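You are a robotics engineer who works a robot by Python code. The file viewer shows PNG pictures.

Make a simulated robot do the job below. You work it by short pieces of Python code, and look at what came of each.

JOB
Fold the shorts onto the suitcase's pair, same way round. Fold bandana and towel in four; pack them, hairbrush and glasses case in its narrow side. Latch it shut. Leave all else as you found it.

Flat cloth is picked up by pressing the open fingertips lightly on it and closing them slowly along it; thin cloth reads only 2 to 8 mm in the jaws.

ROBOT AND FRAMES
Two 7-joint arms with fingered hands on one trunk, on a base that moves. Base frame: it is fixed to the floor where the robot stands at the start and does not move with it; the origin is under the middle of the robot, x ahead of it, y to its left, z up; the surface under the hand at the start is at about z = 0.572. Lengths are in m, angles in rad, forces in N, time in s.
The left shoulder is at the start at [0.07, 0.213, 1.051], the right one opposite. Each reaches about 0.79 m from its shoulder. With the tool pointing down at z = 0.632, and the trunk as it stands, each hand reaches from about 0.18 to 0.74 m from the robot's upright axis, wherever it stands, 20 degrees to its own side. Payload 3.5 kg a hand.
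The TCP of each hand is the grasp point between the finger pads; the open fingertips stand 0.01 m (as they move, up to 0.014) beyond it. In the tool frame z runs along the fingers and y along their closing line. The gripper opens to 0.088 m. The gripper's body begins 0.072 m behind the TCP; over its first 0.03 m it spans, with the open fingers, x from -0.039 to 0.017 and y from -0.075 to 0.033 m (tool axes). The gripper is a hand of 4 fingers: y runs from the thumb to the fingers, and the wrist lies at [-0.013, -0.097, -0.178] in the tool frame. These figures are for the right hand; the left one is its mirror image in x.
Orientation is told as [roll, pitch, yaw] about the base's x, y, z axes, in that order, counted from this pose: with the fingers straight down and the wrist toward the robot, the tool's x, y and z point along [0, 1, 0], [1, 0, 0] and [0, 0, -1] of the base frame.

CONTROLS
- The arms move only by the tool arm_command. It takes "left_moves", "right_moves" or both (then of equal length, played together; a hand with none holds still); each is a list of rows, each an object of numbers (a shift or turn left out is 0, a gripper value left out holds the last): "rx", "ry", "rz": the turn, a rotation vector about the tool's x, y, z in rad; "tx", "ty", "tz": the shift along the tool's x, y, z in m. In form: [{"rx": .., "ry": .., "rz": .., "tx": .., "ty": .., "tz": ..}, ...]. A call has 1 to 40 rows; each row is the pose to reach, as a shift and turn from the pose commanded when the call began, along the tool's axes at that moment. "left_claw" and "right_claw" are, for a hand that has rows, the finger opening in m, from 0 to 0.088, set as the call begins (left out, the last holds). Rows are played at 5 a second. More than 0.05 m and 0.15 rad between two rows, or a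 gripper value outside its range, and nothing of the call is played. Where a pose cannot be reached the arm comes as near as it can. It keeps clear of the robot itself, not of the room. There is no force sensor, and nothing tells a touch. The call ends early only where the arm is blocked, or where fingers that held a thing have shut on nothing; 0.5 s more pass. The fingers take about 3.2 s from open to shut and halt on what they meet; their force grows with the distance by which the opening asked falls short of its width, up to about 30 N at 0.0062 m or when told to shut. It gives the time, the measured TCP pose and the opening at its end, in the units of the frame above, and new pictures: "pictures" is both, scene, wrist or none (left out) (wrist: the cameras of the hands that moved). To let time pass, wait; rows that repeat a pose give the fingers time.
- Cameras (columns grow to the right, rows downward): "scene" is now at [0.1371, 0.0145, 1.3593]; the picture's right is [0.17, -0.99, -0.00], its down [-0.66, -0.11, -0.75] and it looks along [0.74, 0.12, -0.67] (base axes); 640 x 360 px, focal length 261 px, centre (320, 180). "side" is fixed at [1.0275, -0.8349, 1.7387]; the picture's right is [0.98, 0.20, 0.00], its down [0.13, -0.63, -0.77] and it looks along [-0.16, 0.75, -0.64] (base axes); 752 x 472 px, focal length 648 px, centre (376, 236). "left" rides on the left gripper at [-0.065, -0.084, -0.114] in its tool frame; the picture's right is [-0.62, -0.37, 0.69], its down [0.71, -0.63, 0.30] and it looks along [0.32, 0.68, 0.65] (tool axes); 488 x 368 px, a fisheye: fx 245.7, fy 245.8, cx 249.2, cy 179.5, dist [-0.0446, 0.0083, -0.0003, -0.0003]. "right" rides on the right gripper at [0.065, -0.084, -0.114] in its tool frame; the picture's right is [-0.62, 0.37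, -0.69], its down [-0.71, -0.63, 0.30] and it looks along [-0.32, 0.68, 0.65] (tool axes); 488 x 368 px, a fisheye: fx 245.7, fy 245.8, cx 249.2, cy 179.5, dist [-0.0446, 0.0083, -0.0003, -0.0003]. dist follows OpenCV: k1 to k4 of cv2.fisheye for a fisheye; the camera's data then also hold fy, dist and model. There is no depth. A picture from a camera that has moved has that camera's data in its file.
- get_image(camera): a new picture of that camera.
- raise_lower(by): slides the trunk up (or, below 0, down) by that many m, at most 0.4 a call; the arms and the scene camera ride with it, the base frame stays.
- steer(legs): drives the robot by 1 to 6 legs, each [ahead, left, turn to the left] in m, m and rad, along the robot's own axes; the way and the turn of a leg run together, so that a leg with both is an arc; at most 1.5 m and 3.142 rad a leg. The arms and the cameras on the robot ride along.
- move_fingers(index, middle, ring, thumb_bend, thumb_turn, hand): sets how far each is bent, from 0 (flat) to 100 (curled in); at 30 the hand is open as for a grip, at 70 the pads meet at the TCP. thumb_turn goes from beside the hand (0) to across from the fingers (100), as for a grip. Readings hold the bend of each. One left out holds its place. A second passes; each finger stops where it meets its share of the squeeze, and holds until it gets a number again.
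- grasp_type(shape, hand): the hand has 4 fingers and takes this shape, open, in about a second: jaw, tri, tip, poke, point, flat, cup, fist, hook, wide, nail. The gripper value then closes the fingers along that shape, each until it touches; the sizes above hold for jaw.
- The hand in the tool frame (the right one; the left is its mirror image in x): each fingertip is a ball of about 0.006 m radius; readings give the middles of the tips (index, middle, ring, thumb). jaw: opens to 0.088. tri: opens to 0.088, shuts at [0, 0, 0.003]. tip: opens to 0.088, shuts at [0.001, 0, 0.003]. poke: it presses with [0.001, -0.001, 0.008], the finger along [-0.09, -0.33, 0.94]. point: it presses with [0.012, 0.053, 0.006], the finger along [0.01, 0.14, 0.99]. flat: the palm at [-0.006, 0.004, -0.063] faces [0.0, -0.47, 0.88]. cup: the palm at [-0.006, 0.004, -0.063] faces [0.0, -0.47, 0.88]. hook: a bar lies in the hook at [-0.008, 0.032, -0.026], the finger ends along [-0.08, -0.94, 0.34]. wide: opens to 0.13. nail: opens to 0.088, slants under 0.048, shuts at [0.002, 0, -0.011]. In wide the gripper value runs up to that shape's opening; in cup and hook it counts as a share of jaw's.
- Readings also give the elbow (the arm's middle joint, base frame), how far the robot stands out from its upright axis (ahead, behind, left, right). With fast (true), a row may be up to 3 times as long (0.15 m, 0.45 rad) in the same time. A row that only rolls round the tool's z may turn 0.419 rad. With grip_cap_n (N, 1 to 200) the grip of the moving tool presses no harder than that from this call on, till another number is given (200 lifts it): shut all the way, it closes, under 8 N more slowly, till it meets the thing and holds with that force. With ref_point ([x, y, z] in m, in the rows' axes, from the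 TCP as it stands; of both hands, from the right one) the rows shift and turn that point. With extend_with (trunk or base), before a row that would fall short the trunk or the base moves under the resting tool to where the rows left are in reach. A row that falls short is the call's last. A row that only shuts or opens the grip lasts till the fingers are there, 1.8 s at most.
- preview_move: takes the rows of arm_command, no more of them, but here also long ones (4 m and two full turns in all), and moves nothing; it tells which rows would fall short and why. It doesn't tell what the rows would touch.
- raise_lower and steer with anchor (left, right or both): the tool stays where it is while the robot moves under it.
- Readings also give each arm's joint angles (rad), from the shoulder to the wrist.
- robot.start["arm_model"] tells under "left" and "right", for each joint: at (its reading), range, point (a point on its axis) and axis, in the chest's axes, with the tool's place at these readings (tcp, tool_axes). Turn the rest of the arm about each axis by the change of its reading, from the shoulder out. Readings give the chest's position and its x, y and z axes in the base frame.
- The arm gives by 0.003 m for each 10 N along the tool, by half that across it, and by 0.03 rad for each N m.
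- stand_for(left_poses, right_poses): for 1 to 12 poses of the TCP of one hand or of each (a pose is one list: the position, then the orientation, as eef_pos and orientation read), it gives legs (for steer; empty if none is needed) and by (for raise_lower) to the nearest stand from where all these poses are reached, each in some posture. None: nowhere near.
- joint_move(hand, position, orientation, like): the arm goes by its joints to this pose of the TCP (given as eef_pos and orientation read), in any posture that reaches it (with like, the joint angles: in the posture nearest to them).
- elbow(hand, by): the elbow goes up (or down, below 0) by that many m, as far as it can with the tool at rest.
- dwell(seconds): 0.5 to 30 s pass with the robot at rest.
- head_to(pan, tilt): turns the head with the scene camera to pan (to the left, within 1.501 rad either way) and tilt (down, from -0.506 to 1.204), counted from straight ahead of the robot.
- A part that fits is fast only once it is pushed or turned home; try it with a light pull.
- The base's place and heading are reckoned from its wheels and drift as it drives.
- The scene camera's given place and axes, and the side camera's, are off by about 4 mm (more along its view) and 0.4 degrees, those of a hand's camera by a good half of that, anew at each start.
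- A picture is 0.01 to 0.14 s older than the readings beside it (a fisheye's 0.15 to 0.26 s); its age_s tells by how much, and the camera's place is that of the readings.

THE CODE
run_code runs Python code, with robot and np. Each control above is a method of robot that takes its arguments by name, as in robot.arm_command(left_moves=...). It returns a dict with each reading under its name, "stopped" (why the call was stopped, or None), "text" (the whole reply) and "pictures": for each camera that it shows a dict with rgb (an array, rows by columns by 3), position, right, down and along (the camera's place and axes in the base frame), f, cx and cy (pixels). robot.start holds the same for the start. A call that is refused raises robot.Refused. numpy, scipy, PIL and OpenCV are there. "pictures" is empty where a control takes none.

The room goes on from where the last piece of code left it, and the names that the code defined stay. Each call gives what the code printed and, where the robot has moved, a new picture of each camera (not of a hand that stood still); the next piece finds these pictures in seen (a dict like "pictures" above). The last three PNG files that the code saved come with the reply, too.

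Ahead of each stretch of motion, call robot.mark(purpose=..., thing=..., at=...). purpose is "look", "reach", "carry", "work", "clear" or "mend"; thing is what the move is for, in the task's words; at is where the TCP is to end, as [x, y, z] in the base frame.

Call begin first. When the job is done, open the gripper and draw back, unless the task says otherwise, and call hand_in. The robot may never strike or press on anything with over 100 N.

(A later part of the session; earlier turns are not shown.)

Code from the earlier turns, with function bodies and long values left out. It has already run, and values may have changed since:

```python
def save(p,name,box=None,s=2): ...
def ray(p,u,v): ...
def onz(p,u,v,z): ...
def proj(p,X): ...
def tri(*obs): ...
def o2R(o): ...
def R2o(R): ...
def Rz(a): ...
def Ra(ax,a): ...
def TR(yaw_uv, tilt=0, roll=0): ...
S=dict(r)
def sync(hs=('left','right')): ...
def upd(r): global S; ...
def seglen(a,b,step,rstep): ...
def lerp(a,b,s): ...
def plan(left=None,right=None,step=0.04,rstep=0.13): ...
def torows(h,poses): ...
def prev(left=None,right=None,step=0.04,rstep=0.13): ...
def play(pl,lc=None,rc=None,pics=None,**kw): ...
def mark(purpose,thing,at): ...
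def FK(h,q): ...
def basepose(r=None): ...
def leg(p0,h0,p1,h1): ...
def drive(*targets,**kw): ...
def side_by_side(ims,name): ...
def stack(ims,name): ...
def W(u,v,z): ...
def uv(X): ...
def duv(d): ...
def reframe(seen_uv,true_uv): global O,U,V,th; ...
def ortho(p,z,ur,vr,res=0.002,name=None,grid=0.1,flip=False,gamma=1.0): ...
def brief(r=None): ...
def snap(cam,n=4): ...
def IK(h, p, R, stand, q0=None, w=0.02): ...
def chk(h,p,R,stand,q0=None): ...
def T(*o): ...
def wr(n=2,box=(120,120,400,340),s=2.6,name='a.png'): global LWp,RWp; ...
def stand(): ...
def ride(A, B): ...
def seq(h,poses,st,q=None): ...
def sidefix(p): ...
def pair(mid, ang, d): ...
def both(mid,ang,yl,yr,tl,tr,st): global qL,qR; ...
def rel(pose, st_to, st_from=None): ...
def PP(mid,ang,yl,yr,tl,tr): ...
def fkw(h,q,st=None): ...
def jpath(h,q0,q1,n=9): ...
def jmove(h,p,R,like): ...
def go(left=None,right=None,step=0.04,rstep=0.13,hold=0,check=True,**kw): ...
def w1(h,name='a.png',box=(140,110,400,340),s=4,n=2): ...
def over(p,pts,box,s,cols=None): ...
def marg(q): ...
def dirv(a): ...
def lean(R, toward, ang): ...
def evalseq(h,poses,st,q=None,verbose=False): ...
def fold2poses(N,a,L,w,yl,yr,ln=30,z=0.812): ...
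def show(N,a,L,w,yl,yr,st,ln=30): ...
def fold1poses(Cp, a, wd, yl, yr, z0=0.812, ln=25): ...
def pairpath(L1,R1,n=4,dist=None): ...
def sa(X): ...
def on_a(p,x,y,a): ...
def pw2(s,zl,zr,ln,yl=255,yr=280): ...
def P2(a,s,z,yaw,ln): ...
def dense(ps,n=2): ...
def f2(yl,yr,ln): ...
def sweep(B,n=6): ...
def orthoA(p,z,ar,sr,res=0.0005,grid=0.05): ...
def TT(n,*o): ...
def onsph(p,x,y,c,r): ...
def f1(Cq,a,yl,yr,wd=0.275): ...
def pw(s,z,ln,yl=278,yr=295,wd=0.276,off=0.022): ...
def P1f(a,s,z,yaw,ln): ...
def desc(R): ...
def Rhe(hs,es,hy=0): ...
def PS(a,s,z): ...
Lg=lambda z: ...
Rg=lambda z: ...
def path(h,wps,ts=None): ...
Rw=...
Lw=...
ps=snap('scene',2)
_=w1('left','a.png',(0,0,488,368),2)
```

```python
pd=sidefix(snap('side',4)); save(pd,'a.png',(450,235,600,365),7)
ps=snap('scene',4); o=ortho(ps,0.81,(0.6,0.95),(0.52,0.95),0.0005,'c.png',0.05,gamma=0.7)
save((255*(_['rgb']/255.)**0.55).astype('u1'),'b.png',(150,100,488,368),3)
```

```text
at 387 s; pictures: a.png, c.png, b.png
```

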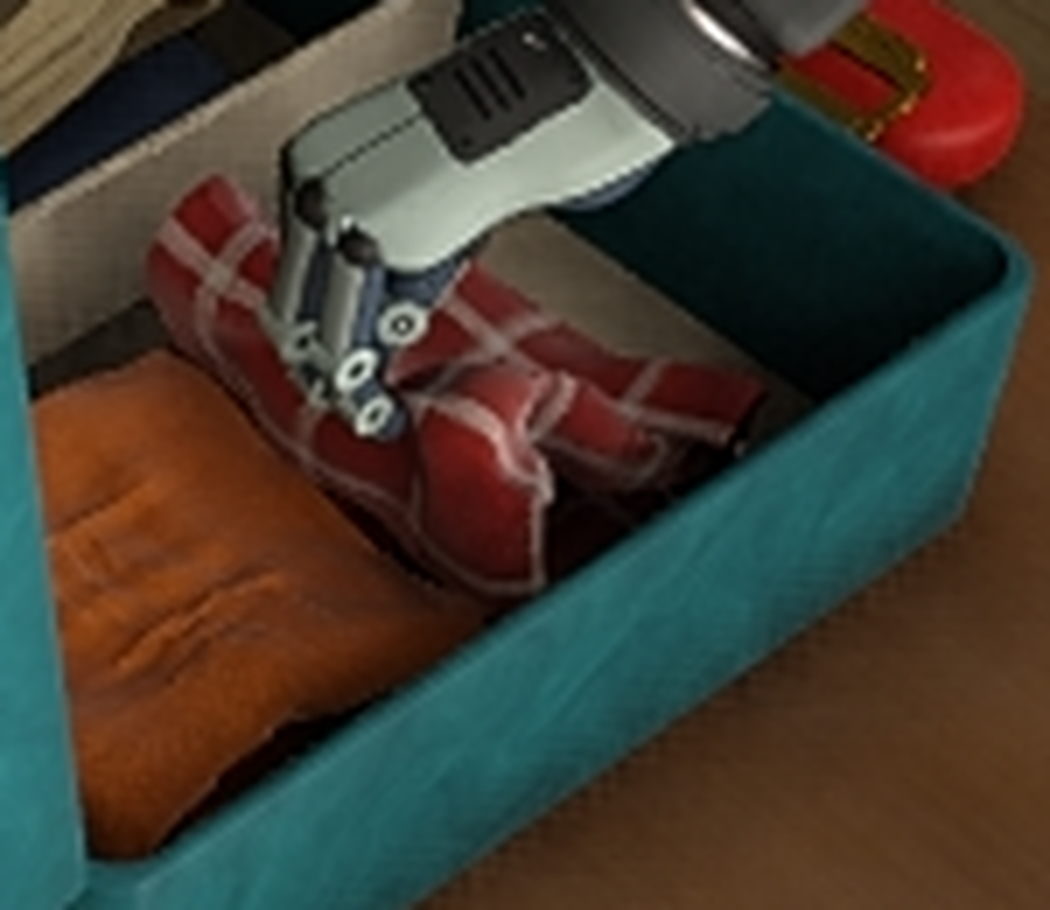

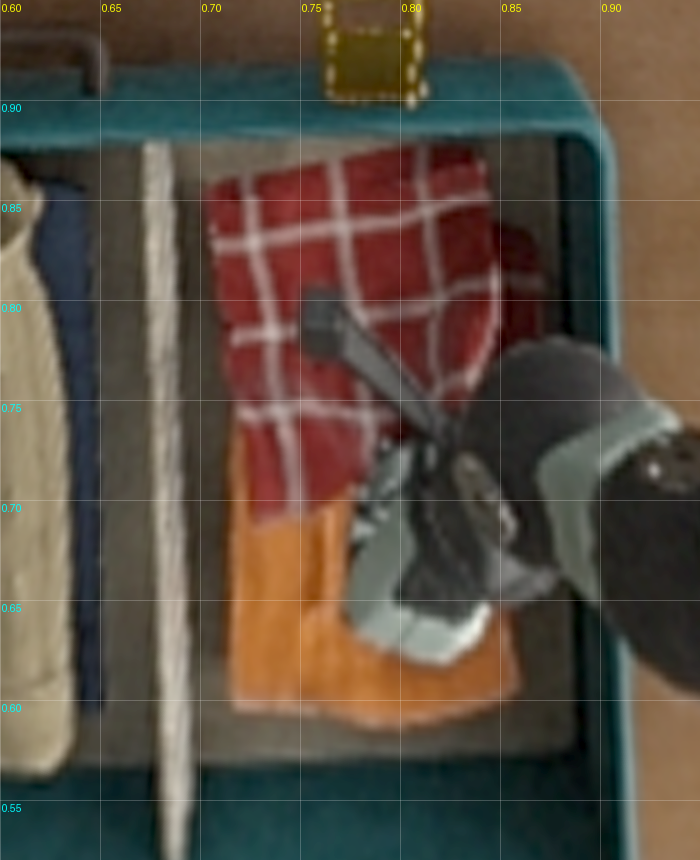

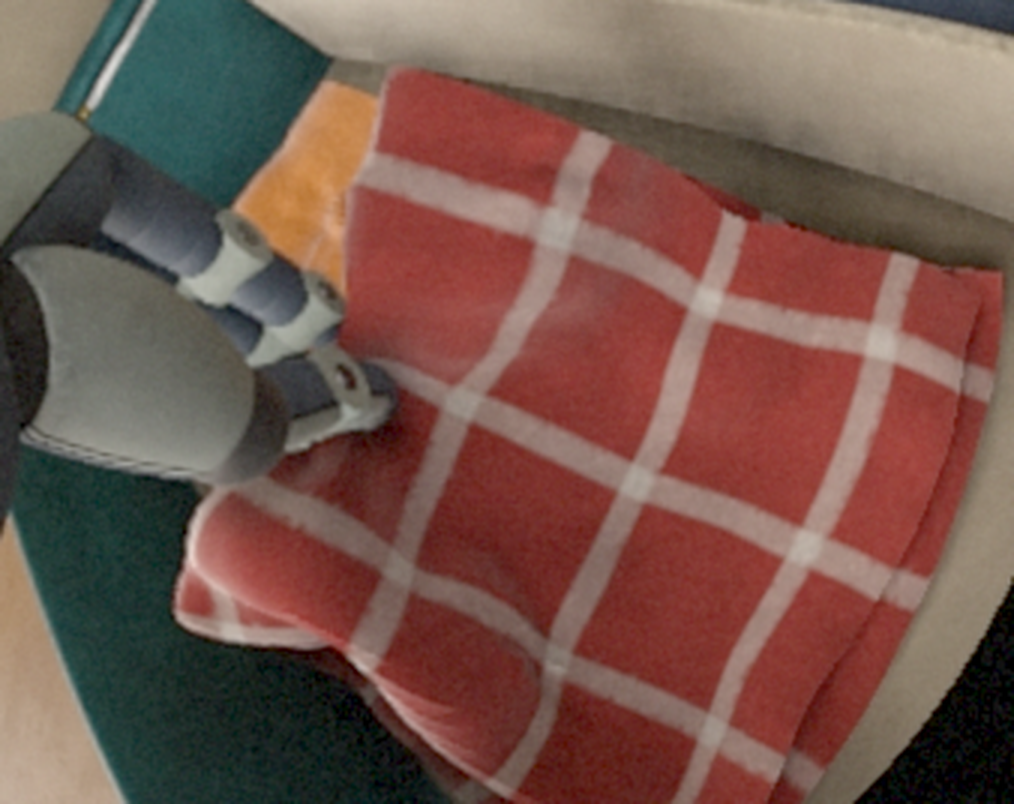

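```python
Lw=[(W(0.792,0.712,0.872),TR(248,9)),(W(0.793,0.69,0.85),TR(247,12))]
r=go(left=Lw,step=0.018)
brief()
pd=sidefix(snap('side',4)); save(pd,'b.png',(450,235,600,365),7)
ps=snap('scene',4); o=ortho(ps,0.81,(0.6,0.95),(0.52,0.95),0.0005,'c.png',0.05,gamma=0.7)
_=w1('left','a.png',(0,0,488,368),2)
```

```text
t 387.9 stopped None base [0.7613 1.2749] 272.2 chest z 1.269
  left [0.7935 0.6901 0.8504] err [0.5 0.1 0.4] rot err 0.3 open 0.0 elb [1.02 0.92 1.23] q [1.494, 0.173, 0.742, 1.34, 0.093, 0.503, -0.908]
  right [0.4802 0.8845 0.945 ] err [ 0.2 -0.5  0. ] rot err 0.2 open 0.0546 elb [0.39 1.   1.42] q [2.327, 0.567, -0.18, 2.344, -0.091, 0.607, -0.639]
at 388 s; pictures: scene, left, side, b.png, c.png, a.png
```

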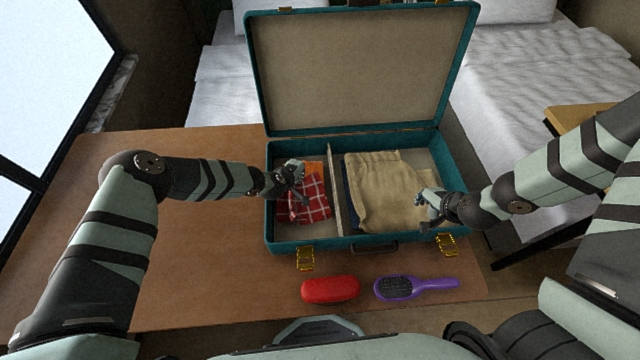

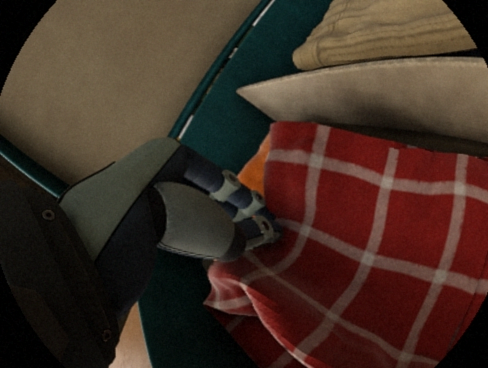

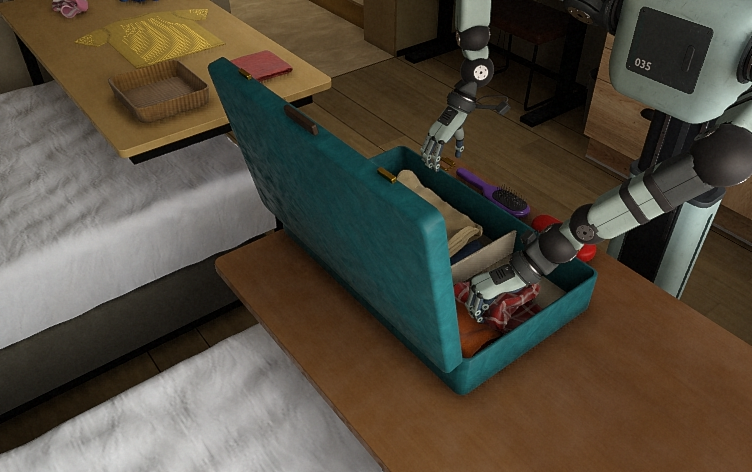

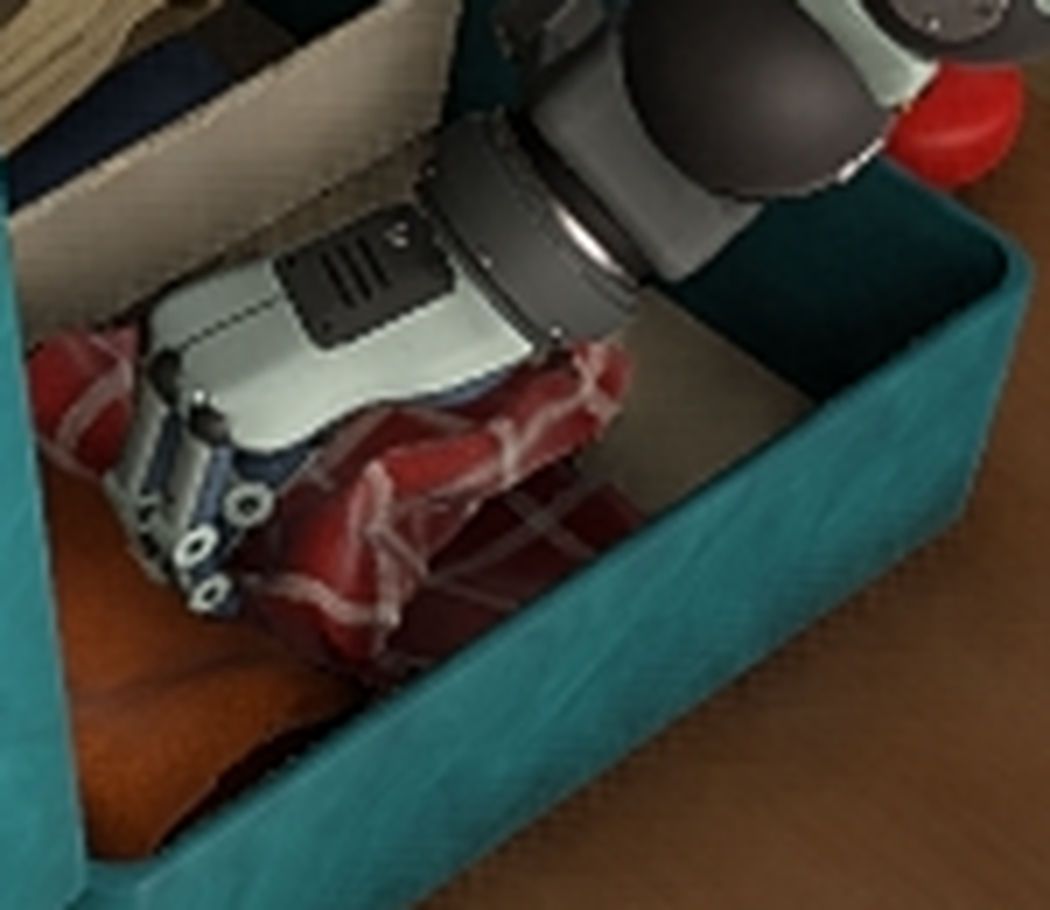

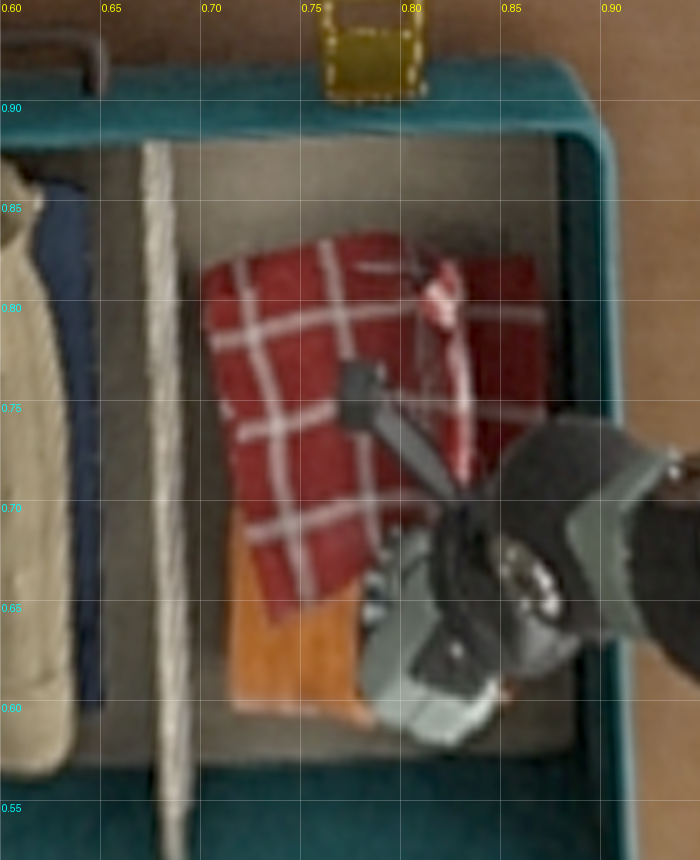

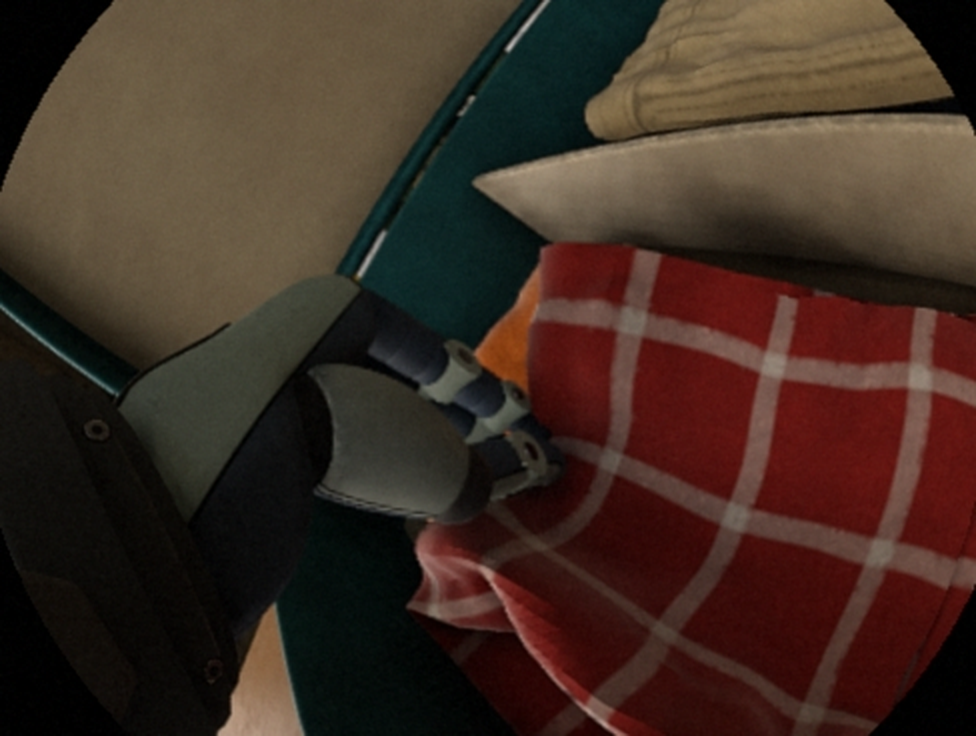

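```python
mark('clear','towel',W(0.79,0.685,0.90))
r=go(left=[(W(0.793,0.688,0.85),TR(250,12))],hold=4,lc=0.04)
brief()
pd=sidefix(snap('side',4)); save(pd,'b.png',(450,235,600,365),7)
ps=snap('scene',4); o=ortho(ps,0.81,(0.6,0.95),(0.52,0.95),0.0005,'c.png',0.05,gamma=0.7)
_=w1('left','a.png',(0,0,488,368),2)
```

```text
t 389.2 stopped None base [0.7613 1.2749] 272.2 chest z 1.269
  left [0.7935 0.6882 0.8508] err [0.5 0.2 0.8] rot err 0.3 open 0.0397 elb [1.02 0.92 1.22] q [1.485, 0.168, 0.766, 1.337, 0.134, 0.538, -0.864]
  right [0.48   0.8847 0.945 ] err [ 0.  -0.3  0. ] rot err 0.2 open 0.0546 elb [0.39 1.   1.42] q [2.325, 0.567, -0.18, 2.344, -0.091, 0.607, -0.639]
at 389 s; pictures: scene, left, side, b.png, c.png, a.png
```

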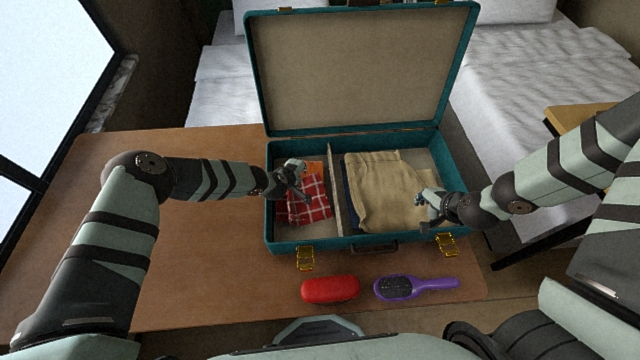

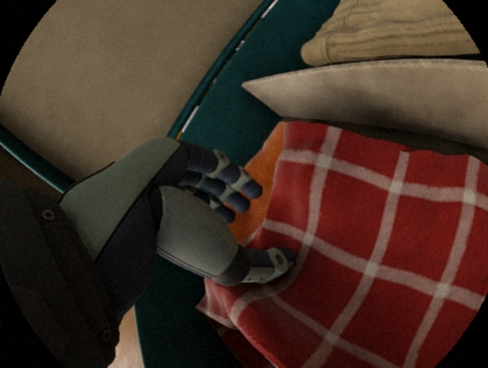

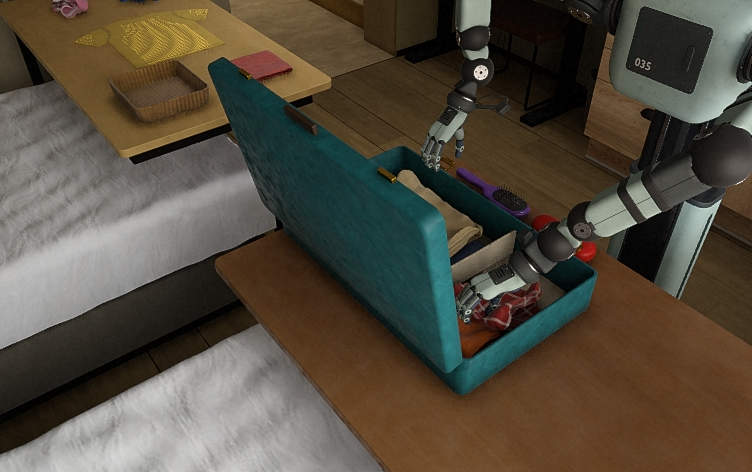

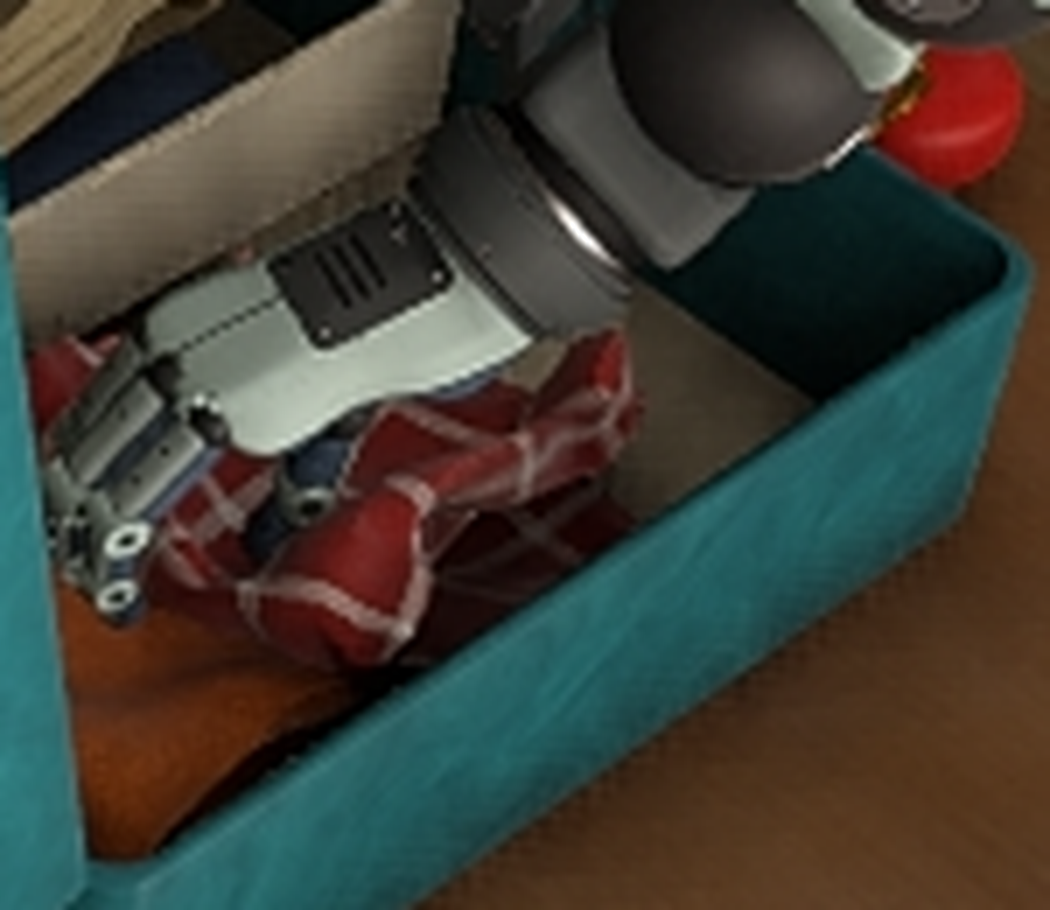

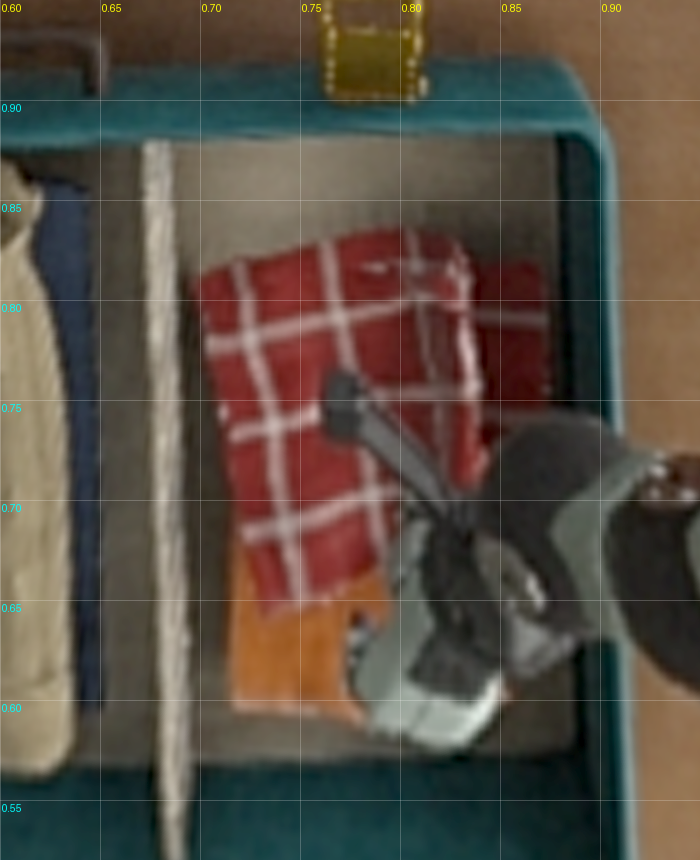

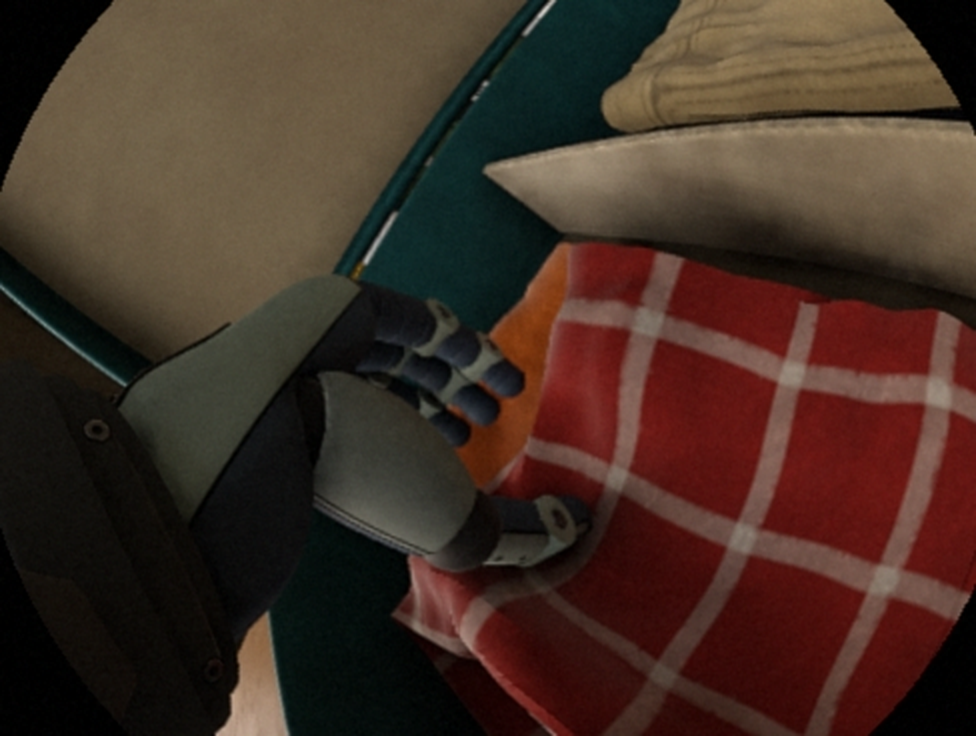

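```python
mark('clear','towel',W(0.78,0.80,0.95))
Lw=[(W(0.812,0.687,0.849),TR(257,11)),(W(0.831,0.684,0.851),TR(264,10)),(W(0.831,0.69,0.89),TR(266,8)),(W(0.80,0.76,0.935),TR(268,6))]
r=go(left=Lw,step=[0.012,0.012,0.02,0.035])
brief()
pd=sidefix(snap('side',4)); save(pd,'b.png',(450,235,600,365),7)
ps=snap('scene',4); o=ortho(ps,0.81,(0.6,0.95),(0.52,0.95),0.0005,'c.png',0.05,gamma=0.7)
_=w1('left','a.png',(0,0,488,368),2)
```

```text
t 392.2 stopped None base [0.7613 1.2749] 272.2 chest z 1.2698
  left [0.8    0.7605 0.9345] err [-0.   0.5 -0.5] rot err 0.1 open 0.04 elb [1.03 0.92 1.26] q [1.583, 0.232, 1.161, 1.74, 1.023, 0.799, -0.209]
  right [0.4799 0.8846 0.9449] err [-0.1 -0.4 -0.1] rot err 0.2 open 0.0546 elb [0.39 1.   1.42] q [2.323, 0.569, -0.178, 2.342, -0.093, 0.607, -0.641]
at 392 s; pictures: scene, left, side, b.png, c.png, a.png
```

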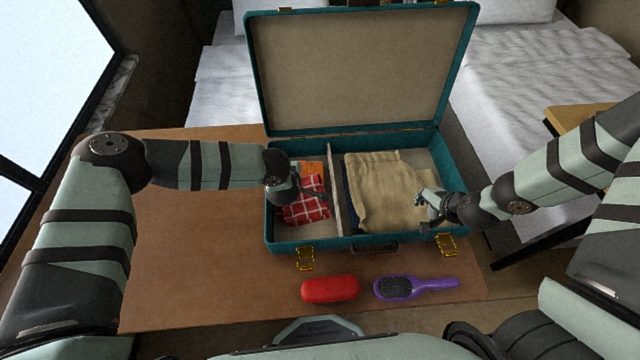

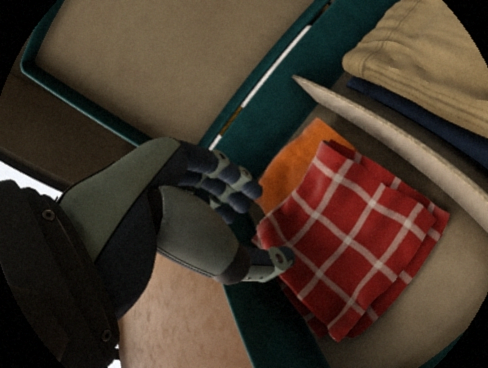

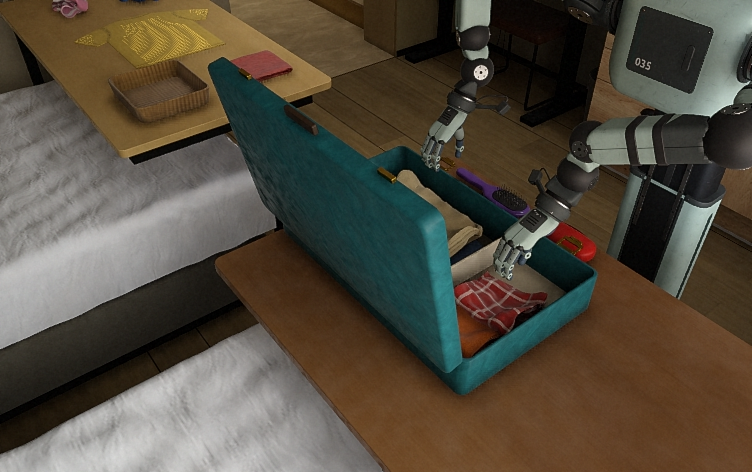

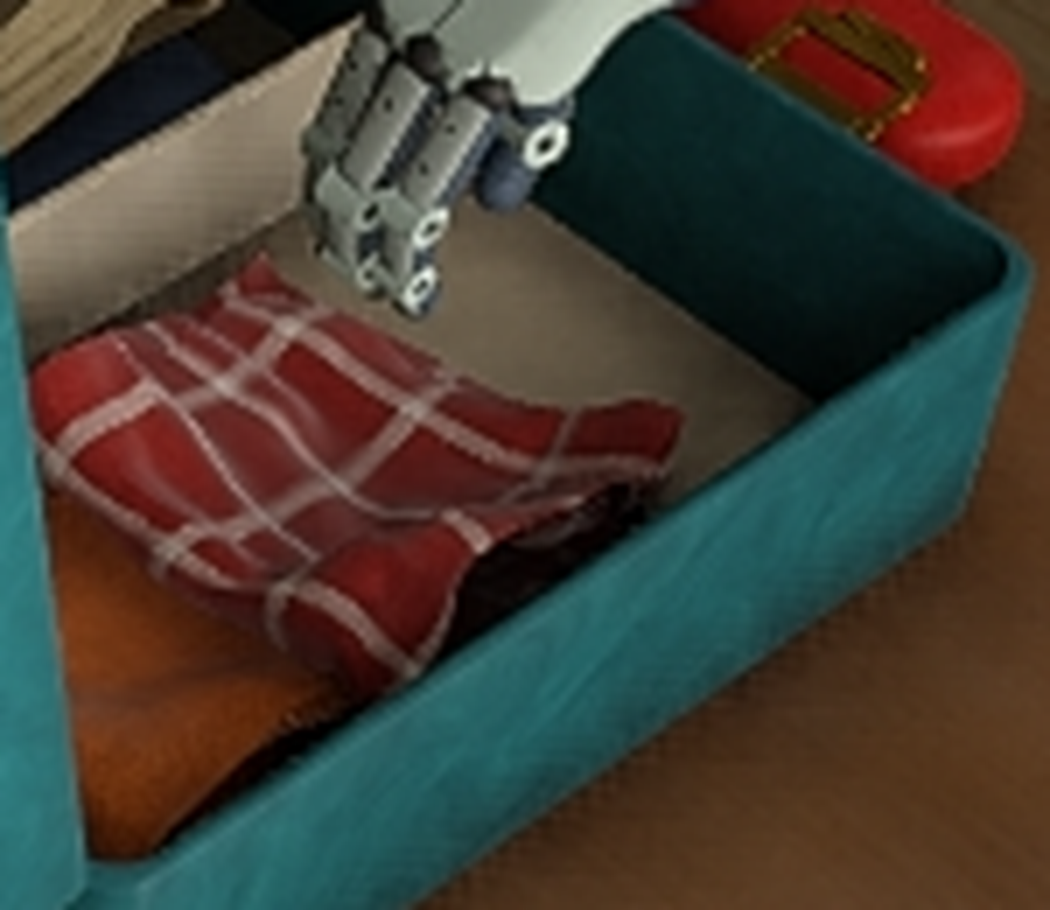

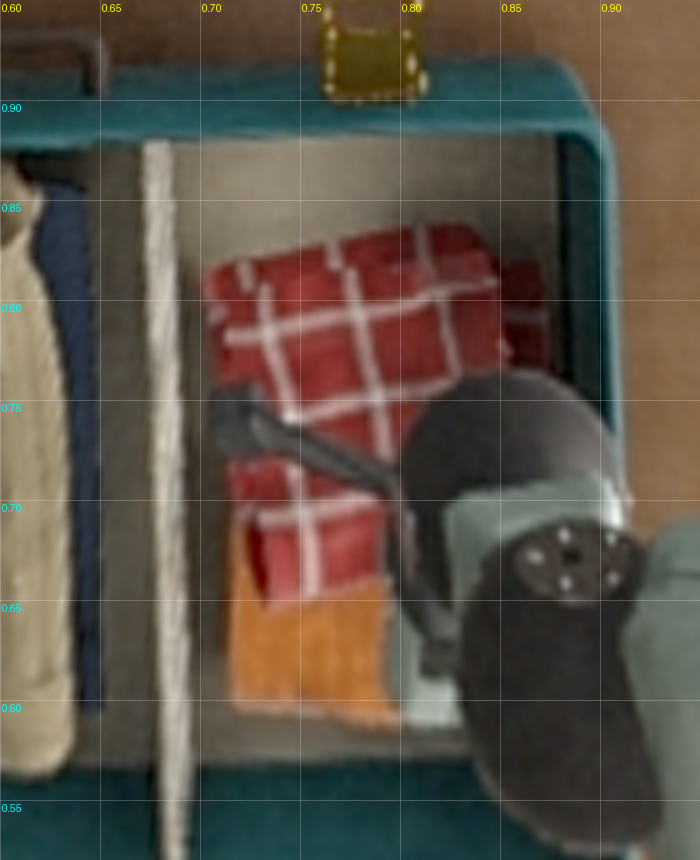

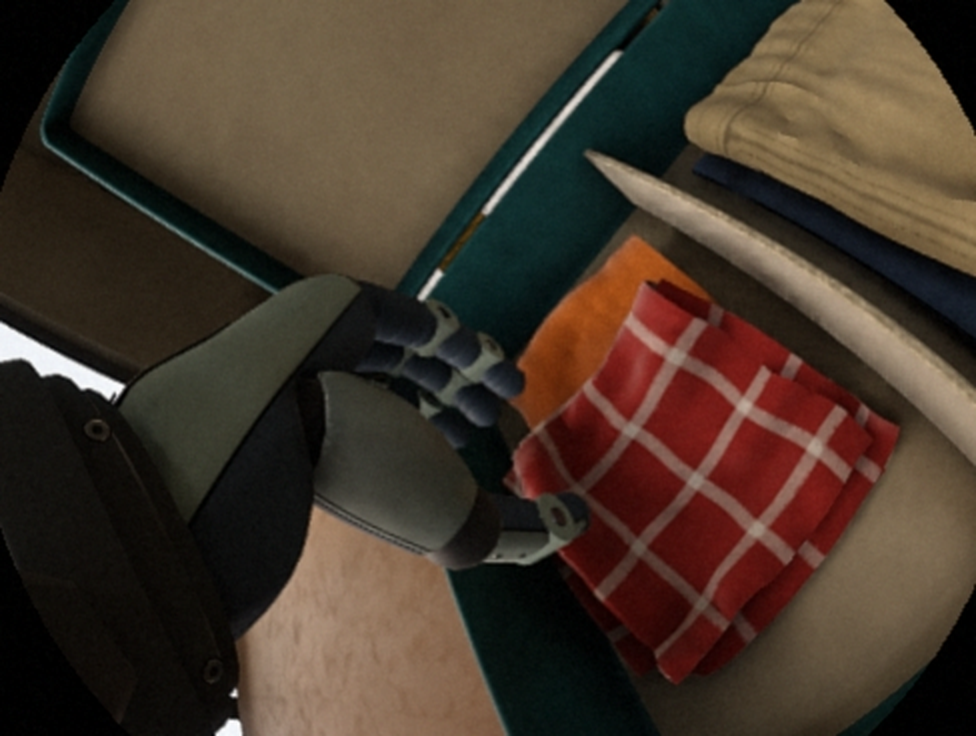

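```python
o=ortho(ps,0.812,(0.3,0.9),(0.88,1.12),0.0005,'a.png',0.05)
pr=snap('right',3)
o=ortho(pr,0.812,(0.3,0.9),(0.88,1.12),0.0005,'b.png',0.05)
o=ortho(pd,0.825,(0.3,0.9),(0.88,1.12),0.0005,'c.png',0.05)
```

```text
at 392 s; pictures: a.png, b.png, c.png
```

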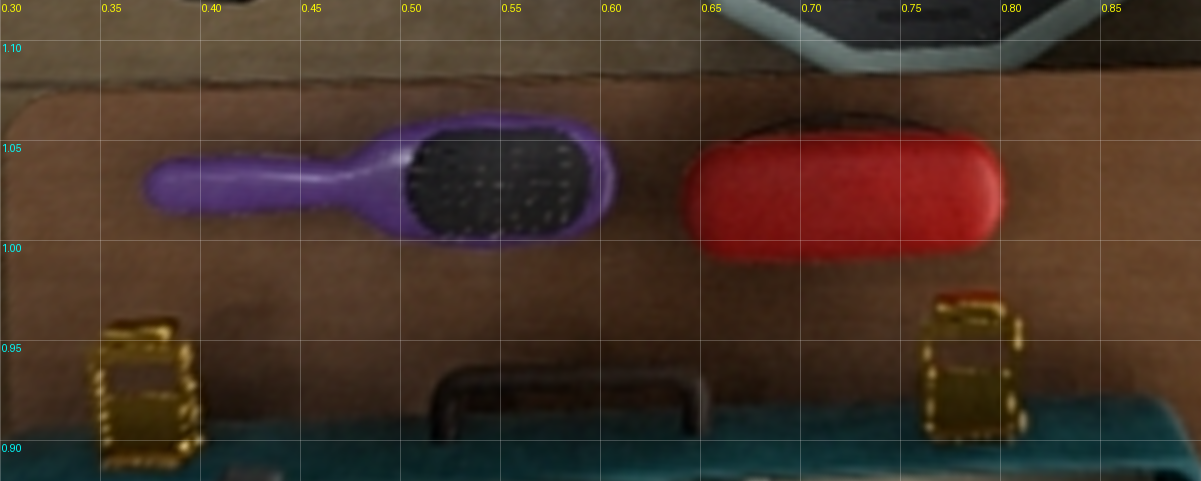

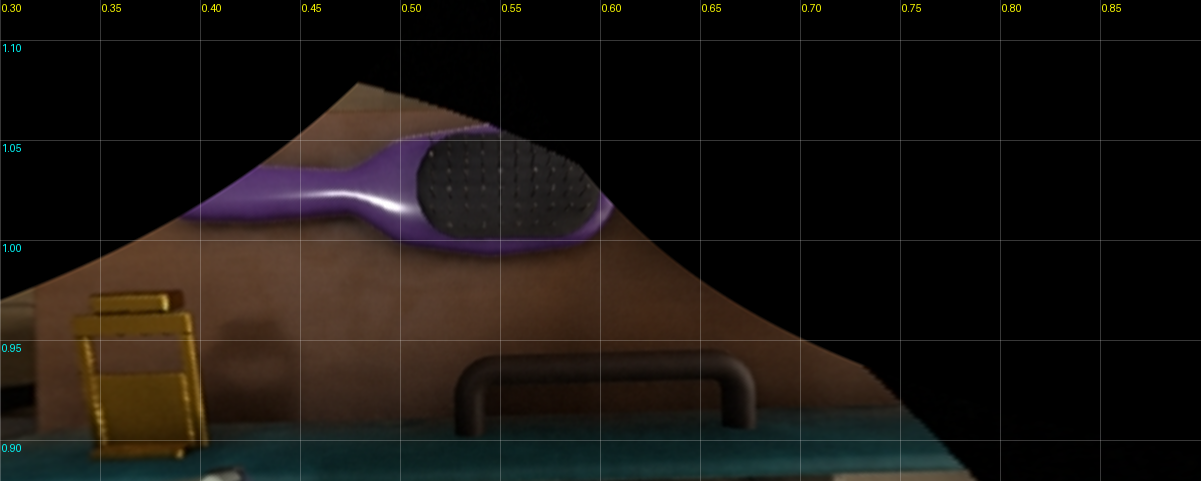

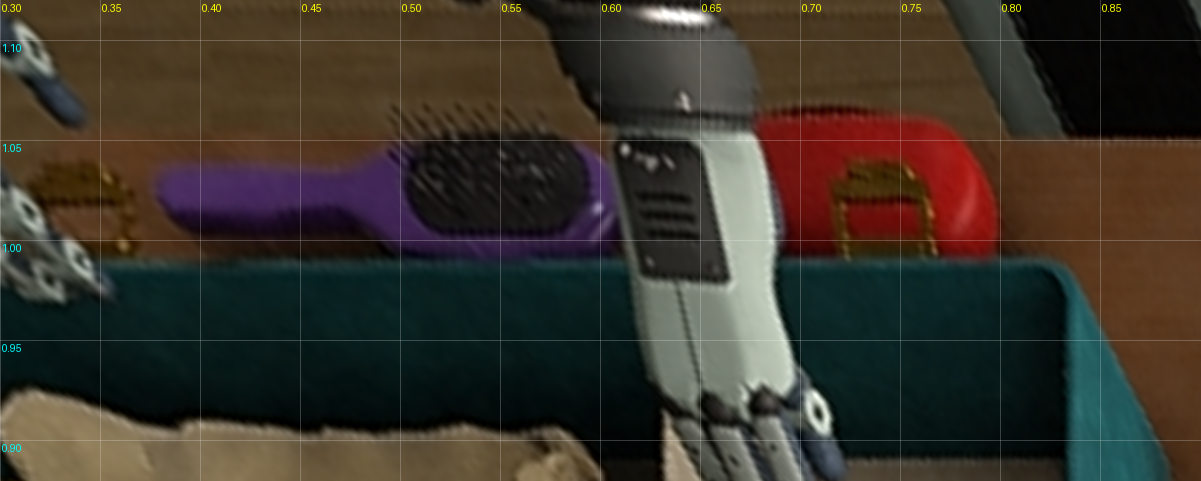

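```python
mark('reach','hairbrush',W(0.471,1.026,0.81))
r=upd(robot.raise_lower(by=0.06)); sync(); brief()
Lw=[(W(0.87,0.83,0.995),TR(268,4)),(W(0.94,0.90,0.99),TR(268,2))]
Rw=[(W(0.474,0.975,0.955),TR(271,2)),(W(0.471,1.024,0.875),TR(271,4))]
prev(Lw,Rw)
prev(None,Rw+[(W(0.471,1.026,0.81),TR(271,4))]+[(W(0.471,1.022,0.90),TR(275,4)),(W(0.52,0.97,0.945),TR(290,4)),(W(0.66,0.86,0.955),TR(325,4)),(W(0.825,0.76,0.93),TR(361,4)),(W(0.825,0.76,0.85),TR(361,4))])
```

```text
t 393.1 stopped None base [0.7613 1.2749] 272.2 chest z 1.278
  left [0.8007 0.7601 0.9421] err [0. 0. 0.] rot err 0.0 open 0.04 elb [1.03 0.92 1.27] q [1.587, 0.234, 1.157, 1.738, 1.018, 0.798, -0.211]
  right [0.4795 0.8848 0.9527] err [0. 0. 0.] rot err 0.0 open 0.0546 elb [0.39 1.   1.42] q [2.323, 0.571, -0.18, 2.342, -0.094, 0.607, -0.642]
right hand would fall short: row 2, 3, 4, 5 (row 2: joint 4 at its end (1 is at the shoulder); short by 0.008 m and 0.017 rad; another posture of the arm reaches the last pose; with extend_with the robot looks for a place from which the rows are in reach)
left fingertips at the last pose, as now bent (base frame): [[1.225, 0.022, 0.989], [1.235, 0.012, 0.988], [1.245, 0.002, 0.991], [1.267, 0.055, 0.988]]
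right fingertips at the last pose, as now bent (base frame): [[0.976, 0.422, 0.873], [0.966, 0.432, 0.874], [0.956, 0.441, 0.877], [1.019, 0.475, 0.87]]
right hand would fall short: row 2, 3, 4, 5, 12, 13, 14, 15, 16 (row 2: joint 4 at its end (1 is at the shoulder); short by 0.008 m and 0.017 rad; another posture of the arm reaches the last pose; with extend_with the robot looks for a place from which the rows are in reach)
right fingertips at the last pose, as now bent (base frame): [[1.096, -0.005, 0.848], [1.087, -0.015, 0.849], [1.077, -0.025, 0.852], [1.043, 0.038, 0.845]]
at 393 s; pictures: scene, right, left, side
```

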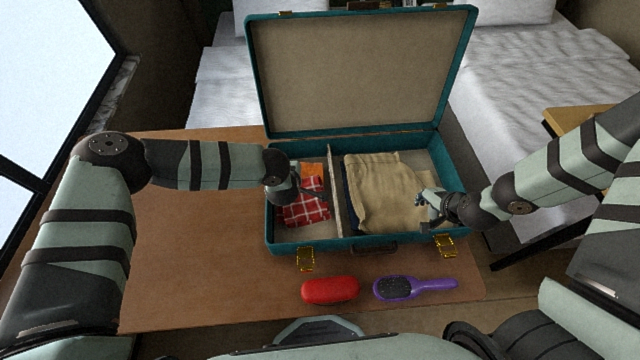

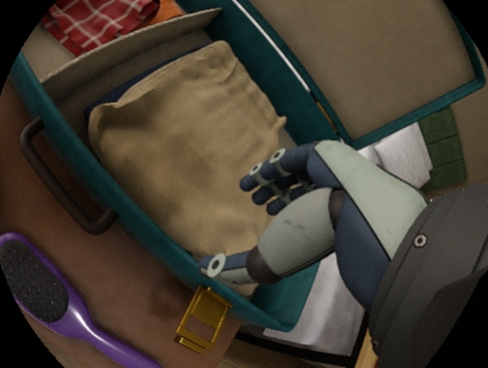

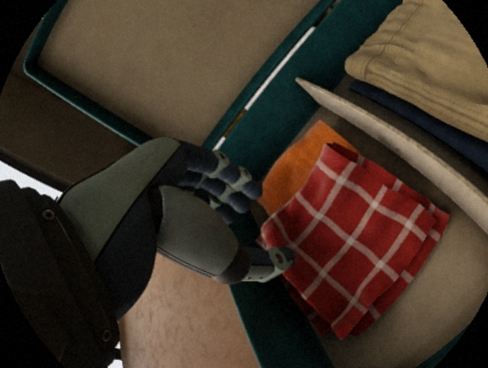

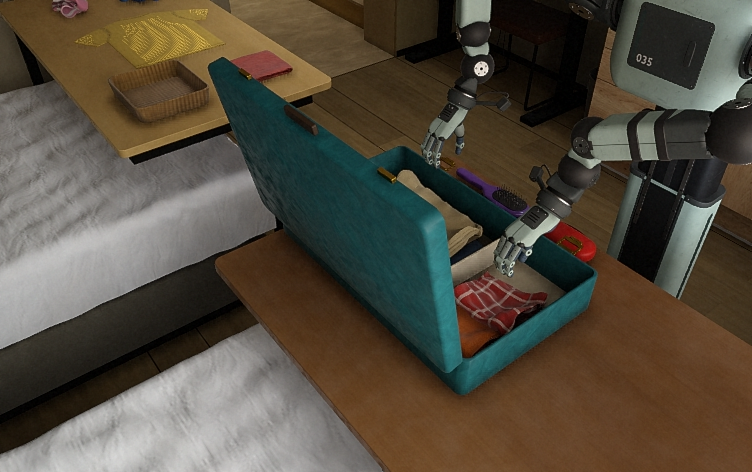

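```python
st=stand(); print(st)
q0=S['right_joint angles']
for tl in (-10,0,10,20):
  for rl in (0,10,20):
    P=[(W(0.47,0.94,0.925),TR(271,tl,rl)),(W(0.468,0.985,0.915),TR(271,tl,rl)),(W(0.47,1.02,0.87),TR(271,tl,rl))]
    w,E,_e=evalseq('right',P,st,q=np.array(q0)); print(tl,rl,round(w,3),round(E,4))
q0=S['left_joint angles']
for tl in (-10,0,10,20):
  for rl in (-15,0,15):
   for yw in (255,272):
    P=[(W(0.73,0.93,0.925),TR(yw,tl,rl)),(W(0.71,0.98,0.92),TR(yw,tl,rl)),(W(0.705,1.02,0.87),TR(272,tl,rl/2)),(W(0.705,1.02,0.815),TR(272,tl,0))]
    w,E,_e=evalseq('left',P,st,q=np.array(q0)); print('L',tl,rl,yw,round(w,3),round(E,4))
```

```text
(np.float64(0.7612680387551094), np.float64(1.274852473131806), np.float64(272.211454937282), 1.278)
-10 0 0.024 0.0001
-10 10 0.088 0.0
-10 20 0.173 0.0
0 0 0.02 0.0047
0 10 0.071 0.0001
0 20 0.166 0.0001
10 0 0.02 0.0008
10 10 0.094 0.0001
10 20 0.194 0.0001
20 0 0.078 0.0002
20 10 0.153 0.0001
20 20 0.256 0.0001
L -10 -15 255 0.02 0.0031
L -10 -15 272 0.02 0.0031
L -10 0 255 0.02 0.0115
L -10 0 272 0.02 0.0115
L -10 15 255 0.02 0.0228
L -10 15 272 0.02 0.0241
L 0 -15 255 0.02 0.0257
L 0 -15 272 0.02 0.0257
L 0 0 255 0.02 0.0343
L 0 0 272 0.02 0.0343
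L 0 15 255 0.02 0.0446
L 0 15 272 0.02 0.0446
L 10 -15 255 0.115 0.0001
L 10 -15 272 0.098 0.0001
L 10 0 255 0.02 0.0579
L 10 0 272 0.02 0.0579
L 10 15 255 0.02 0.0676
L 10 15 272 0.02 0.0676
L 20 -15 255 0.02 0.0023
L 20 -15 272 0.02 0.0023
L 20 0 255 0.02 0.0139
L 20 0 272 0.02 0.0139
L 20 15 255 0.02 0.0273
L 20 15 272 0.02 0.0917
at 393 s; pictures: none, as the robot has not moved
```

```python
Rw=[(W(0.474,0.95,0.935),TR(271,3,9)),(W(0.474,0.995,0.91),TR(271,5,12)),(W(0.473,1.022,0.865),TR(271,5,10))]
G=[(W(0.473,1.026,0.81),TR(271,5,10))]
Cw=[(W(0.473,1.028,0.87),TR(272,5,10)),(W(0.478,1.02,0.915),TR(282,5,12)),(W(0.53,0.96,0.935),TR(305,5,10)),(W(0.68,0.85,0.945),TR(335,5,10)),(W(0.822,0.76,0.925),TR(361,5,10)),(W(0.822,0.76,0.85),TR(361,5,10))]
evalseq('right',Rw+G+Cw,st,q=np.array(S['right_joint angles']),verbose=True)
_=prev(None,Rw+G+Cw)
```

```text
right [0.474 0.95  0.935] err 0.000 0.00 [ 2.35  1.11 -0.55  2.45 -0.66  0.61 -1.49] [0.28 1.08 1.34]
right [0.474 0.995 0.91 ] err 0.000 0.00 [ 2.27  1.33 -0.68  2.43 -0.87  0.47 -1.81] [0.26 1.13 1.29]
right [0.473 1.022 0.865] err 0.000 0.00 [ 2.29  1.61 -0.69  2.32 -0.79  0.44 -2.  ] [0.26 1.19 1.24]
right [0.473 1.026 0.81 ] err 0.000 0.00 [ 2.41  1.84 -0.71  2.13 -0.63  0.36 -2.04] [0.27 1.23 1.19]
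right [0.473 1.028 0.87 ] err 0.000 0.00 [ 2.34  1.58 -0.78  2.34 -0.84  0.42 -2.02] [0.26 1.18 1.25]
right [0.478 1.02  0.915] err 0.000 0.00 [ 2.37  1.27 -0.87  2.43 -0.86  0.28 -1.9 ] [0.27 1.12 1.31]
right [0.53  0.96  0.935] err 0.000 0.00 [ 2.23  0.95 -0.41  2.38 -0.6   0.22 -1.71] [0.31 1.04 1.36]
right [0.68  0.85  0.945] err 0.000 0.00 [ 2.01  0.36  0.15  1.95 -0.46 -0.04 -1.29] [0.46 0.93 1.37]
right [0.822 0.76  0.925] err 0.000 0.00 [ 1.64 -0.02  0.43  1.02 -0.42 -0.68 -1.17] [0.58 0.9  1.27]
right [0.822 0.76  0.85 ] err 0.000 0.00 [ 1.36 -0.06  0.46  0.7  -0.39 -0.76 -1.25] [0.59 0.91 1.19]
every row is in reach
right fingertips at the last pose, as now bent (base frame): [[1.095, -0.002, 0.849], [1.085, -0.012, 0.848], [1.075, -0.023, 0.848], [1.041, 0.04, 0.844]]
at 393 s; pictures: scene, side
```

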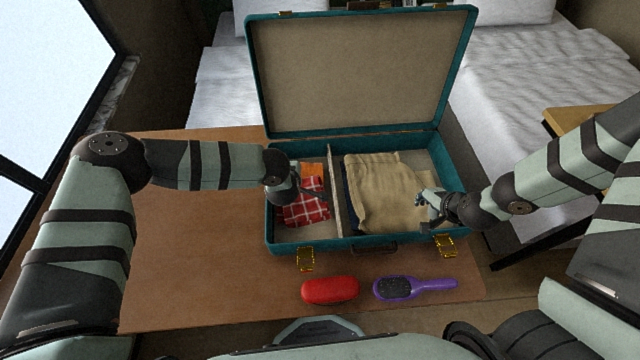

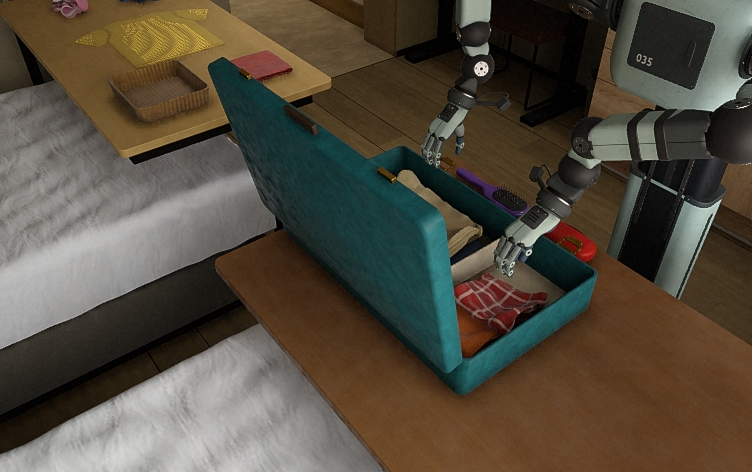

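```python
mark('reach','hairbrush',W(0.473,1.026,0.81))
Lw=[(W(0.85,0.80,0.955),TR(268,5,-4)),(W(0.91,0.85,0.955),TR(268,6,-8)),(W(0.96,0.89,0.95),TR(268,8,-10))]
r=go(left=Lw,right=Rw,step=0.035,rc=0.048)
brief()
pr=w1('right','a.png',(0,0,488,368),2,n=3)
o=ortho(pr,0.812,(0.35,0.65),(0.93,1.10),0.0003,'b.png',0.02)
```

```text
t 395.0 stopped None base [0.7613 1.2749] 272.2 chest z 1.2781
  left [0.9606 0.8895 0.9509] err [ 0.6 -0.5  0.9] rot err 0.3 open 0.04 elb [1.25 1.1  1.26] q [1.548, 1.21, 0.883, 2.4, 0.105, 0.901, -1.19]
  right [0.4734 1.0213 0.8649] err [ 0.4 -0.7 -0.1] rot err 0.4 open 0.0474 elb [0.26 1.2  1.24] q [2.258, 1.62, -0.614, 2.327, -0.749, 0.461, -1.997]
at 395 s; pictures: scene, right, left, side, a.png, b.png
```

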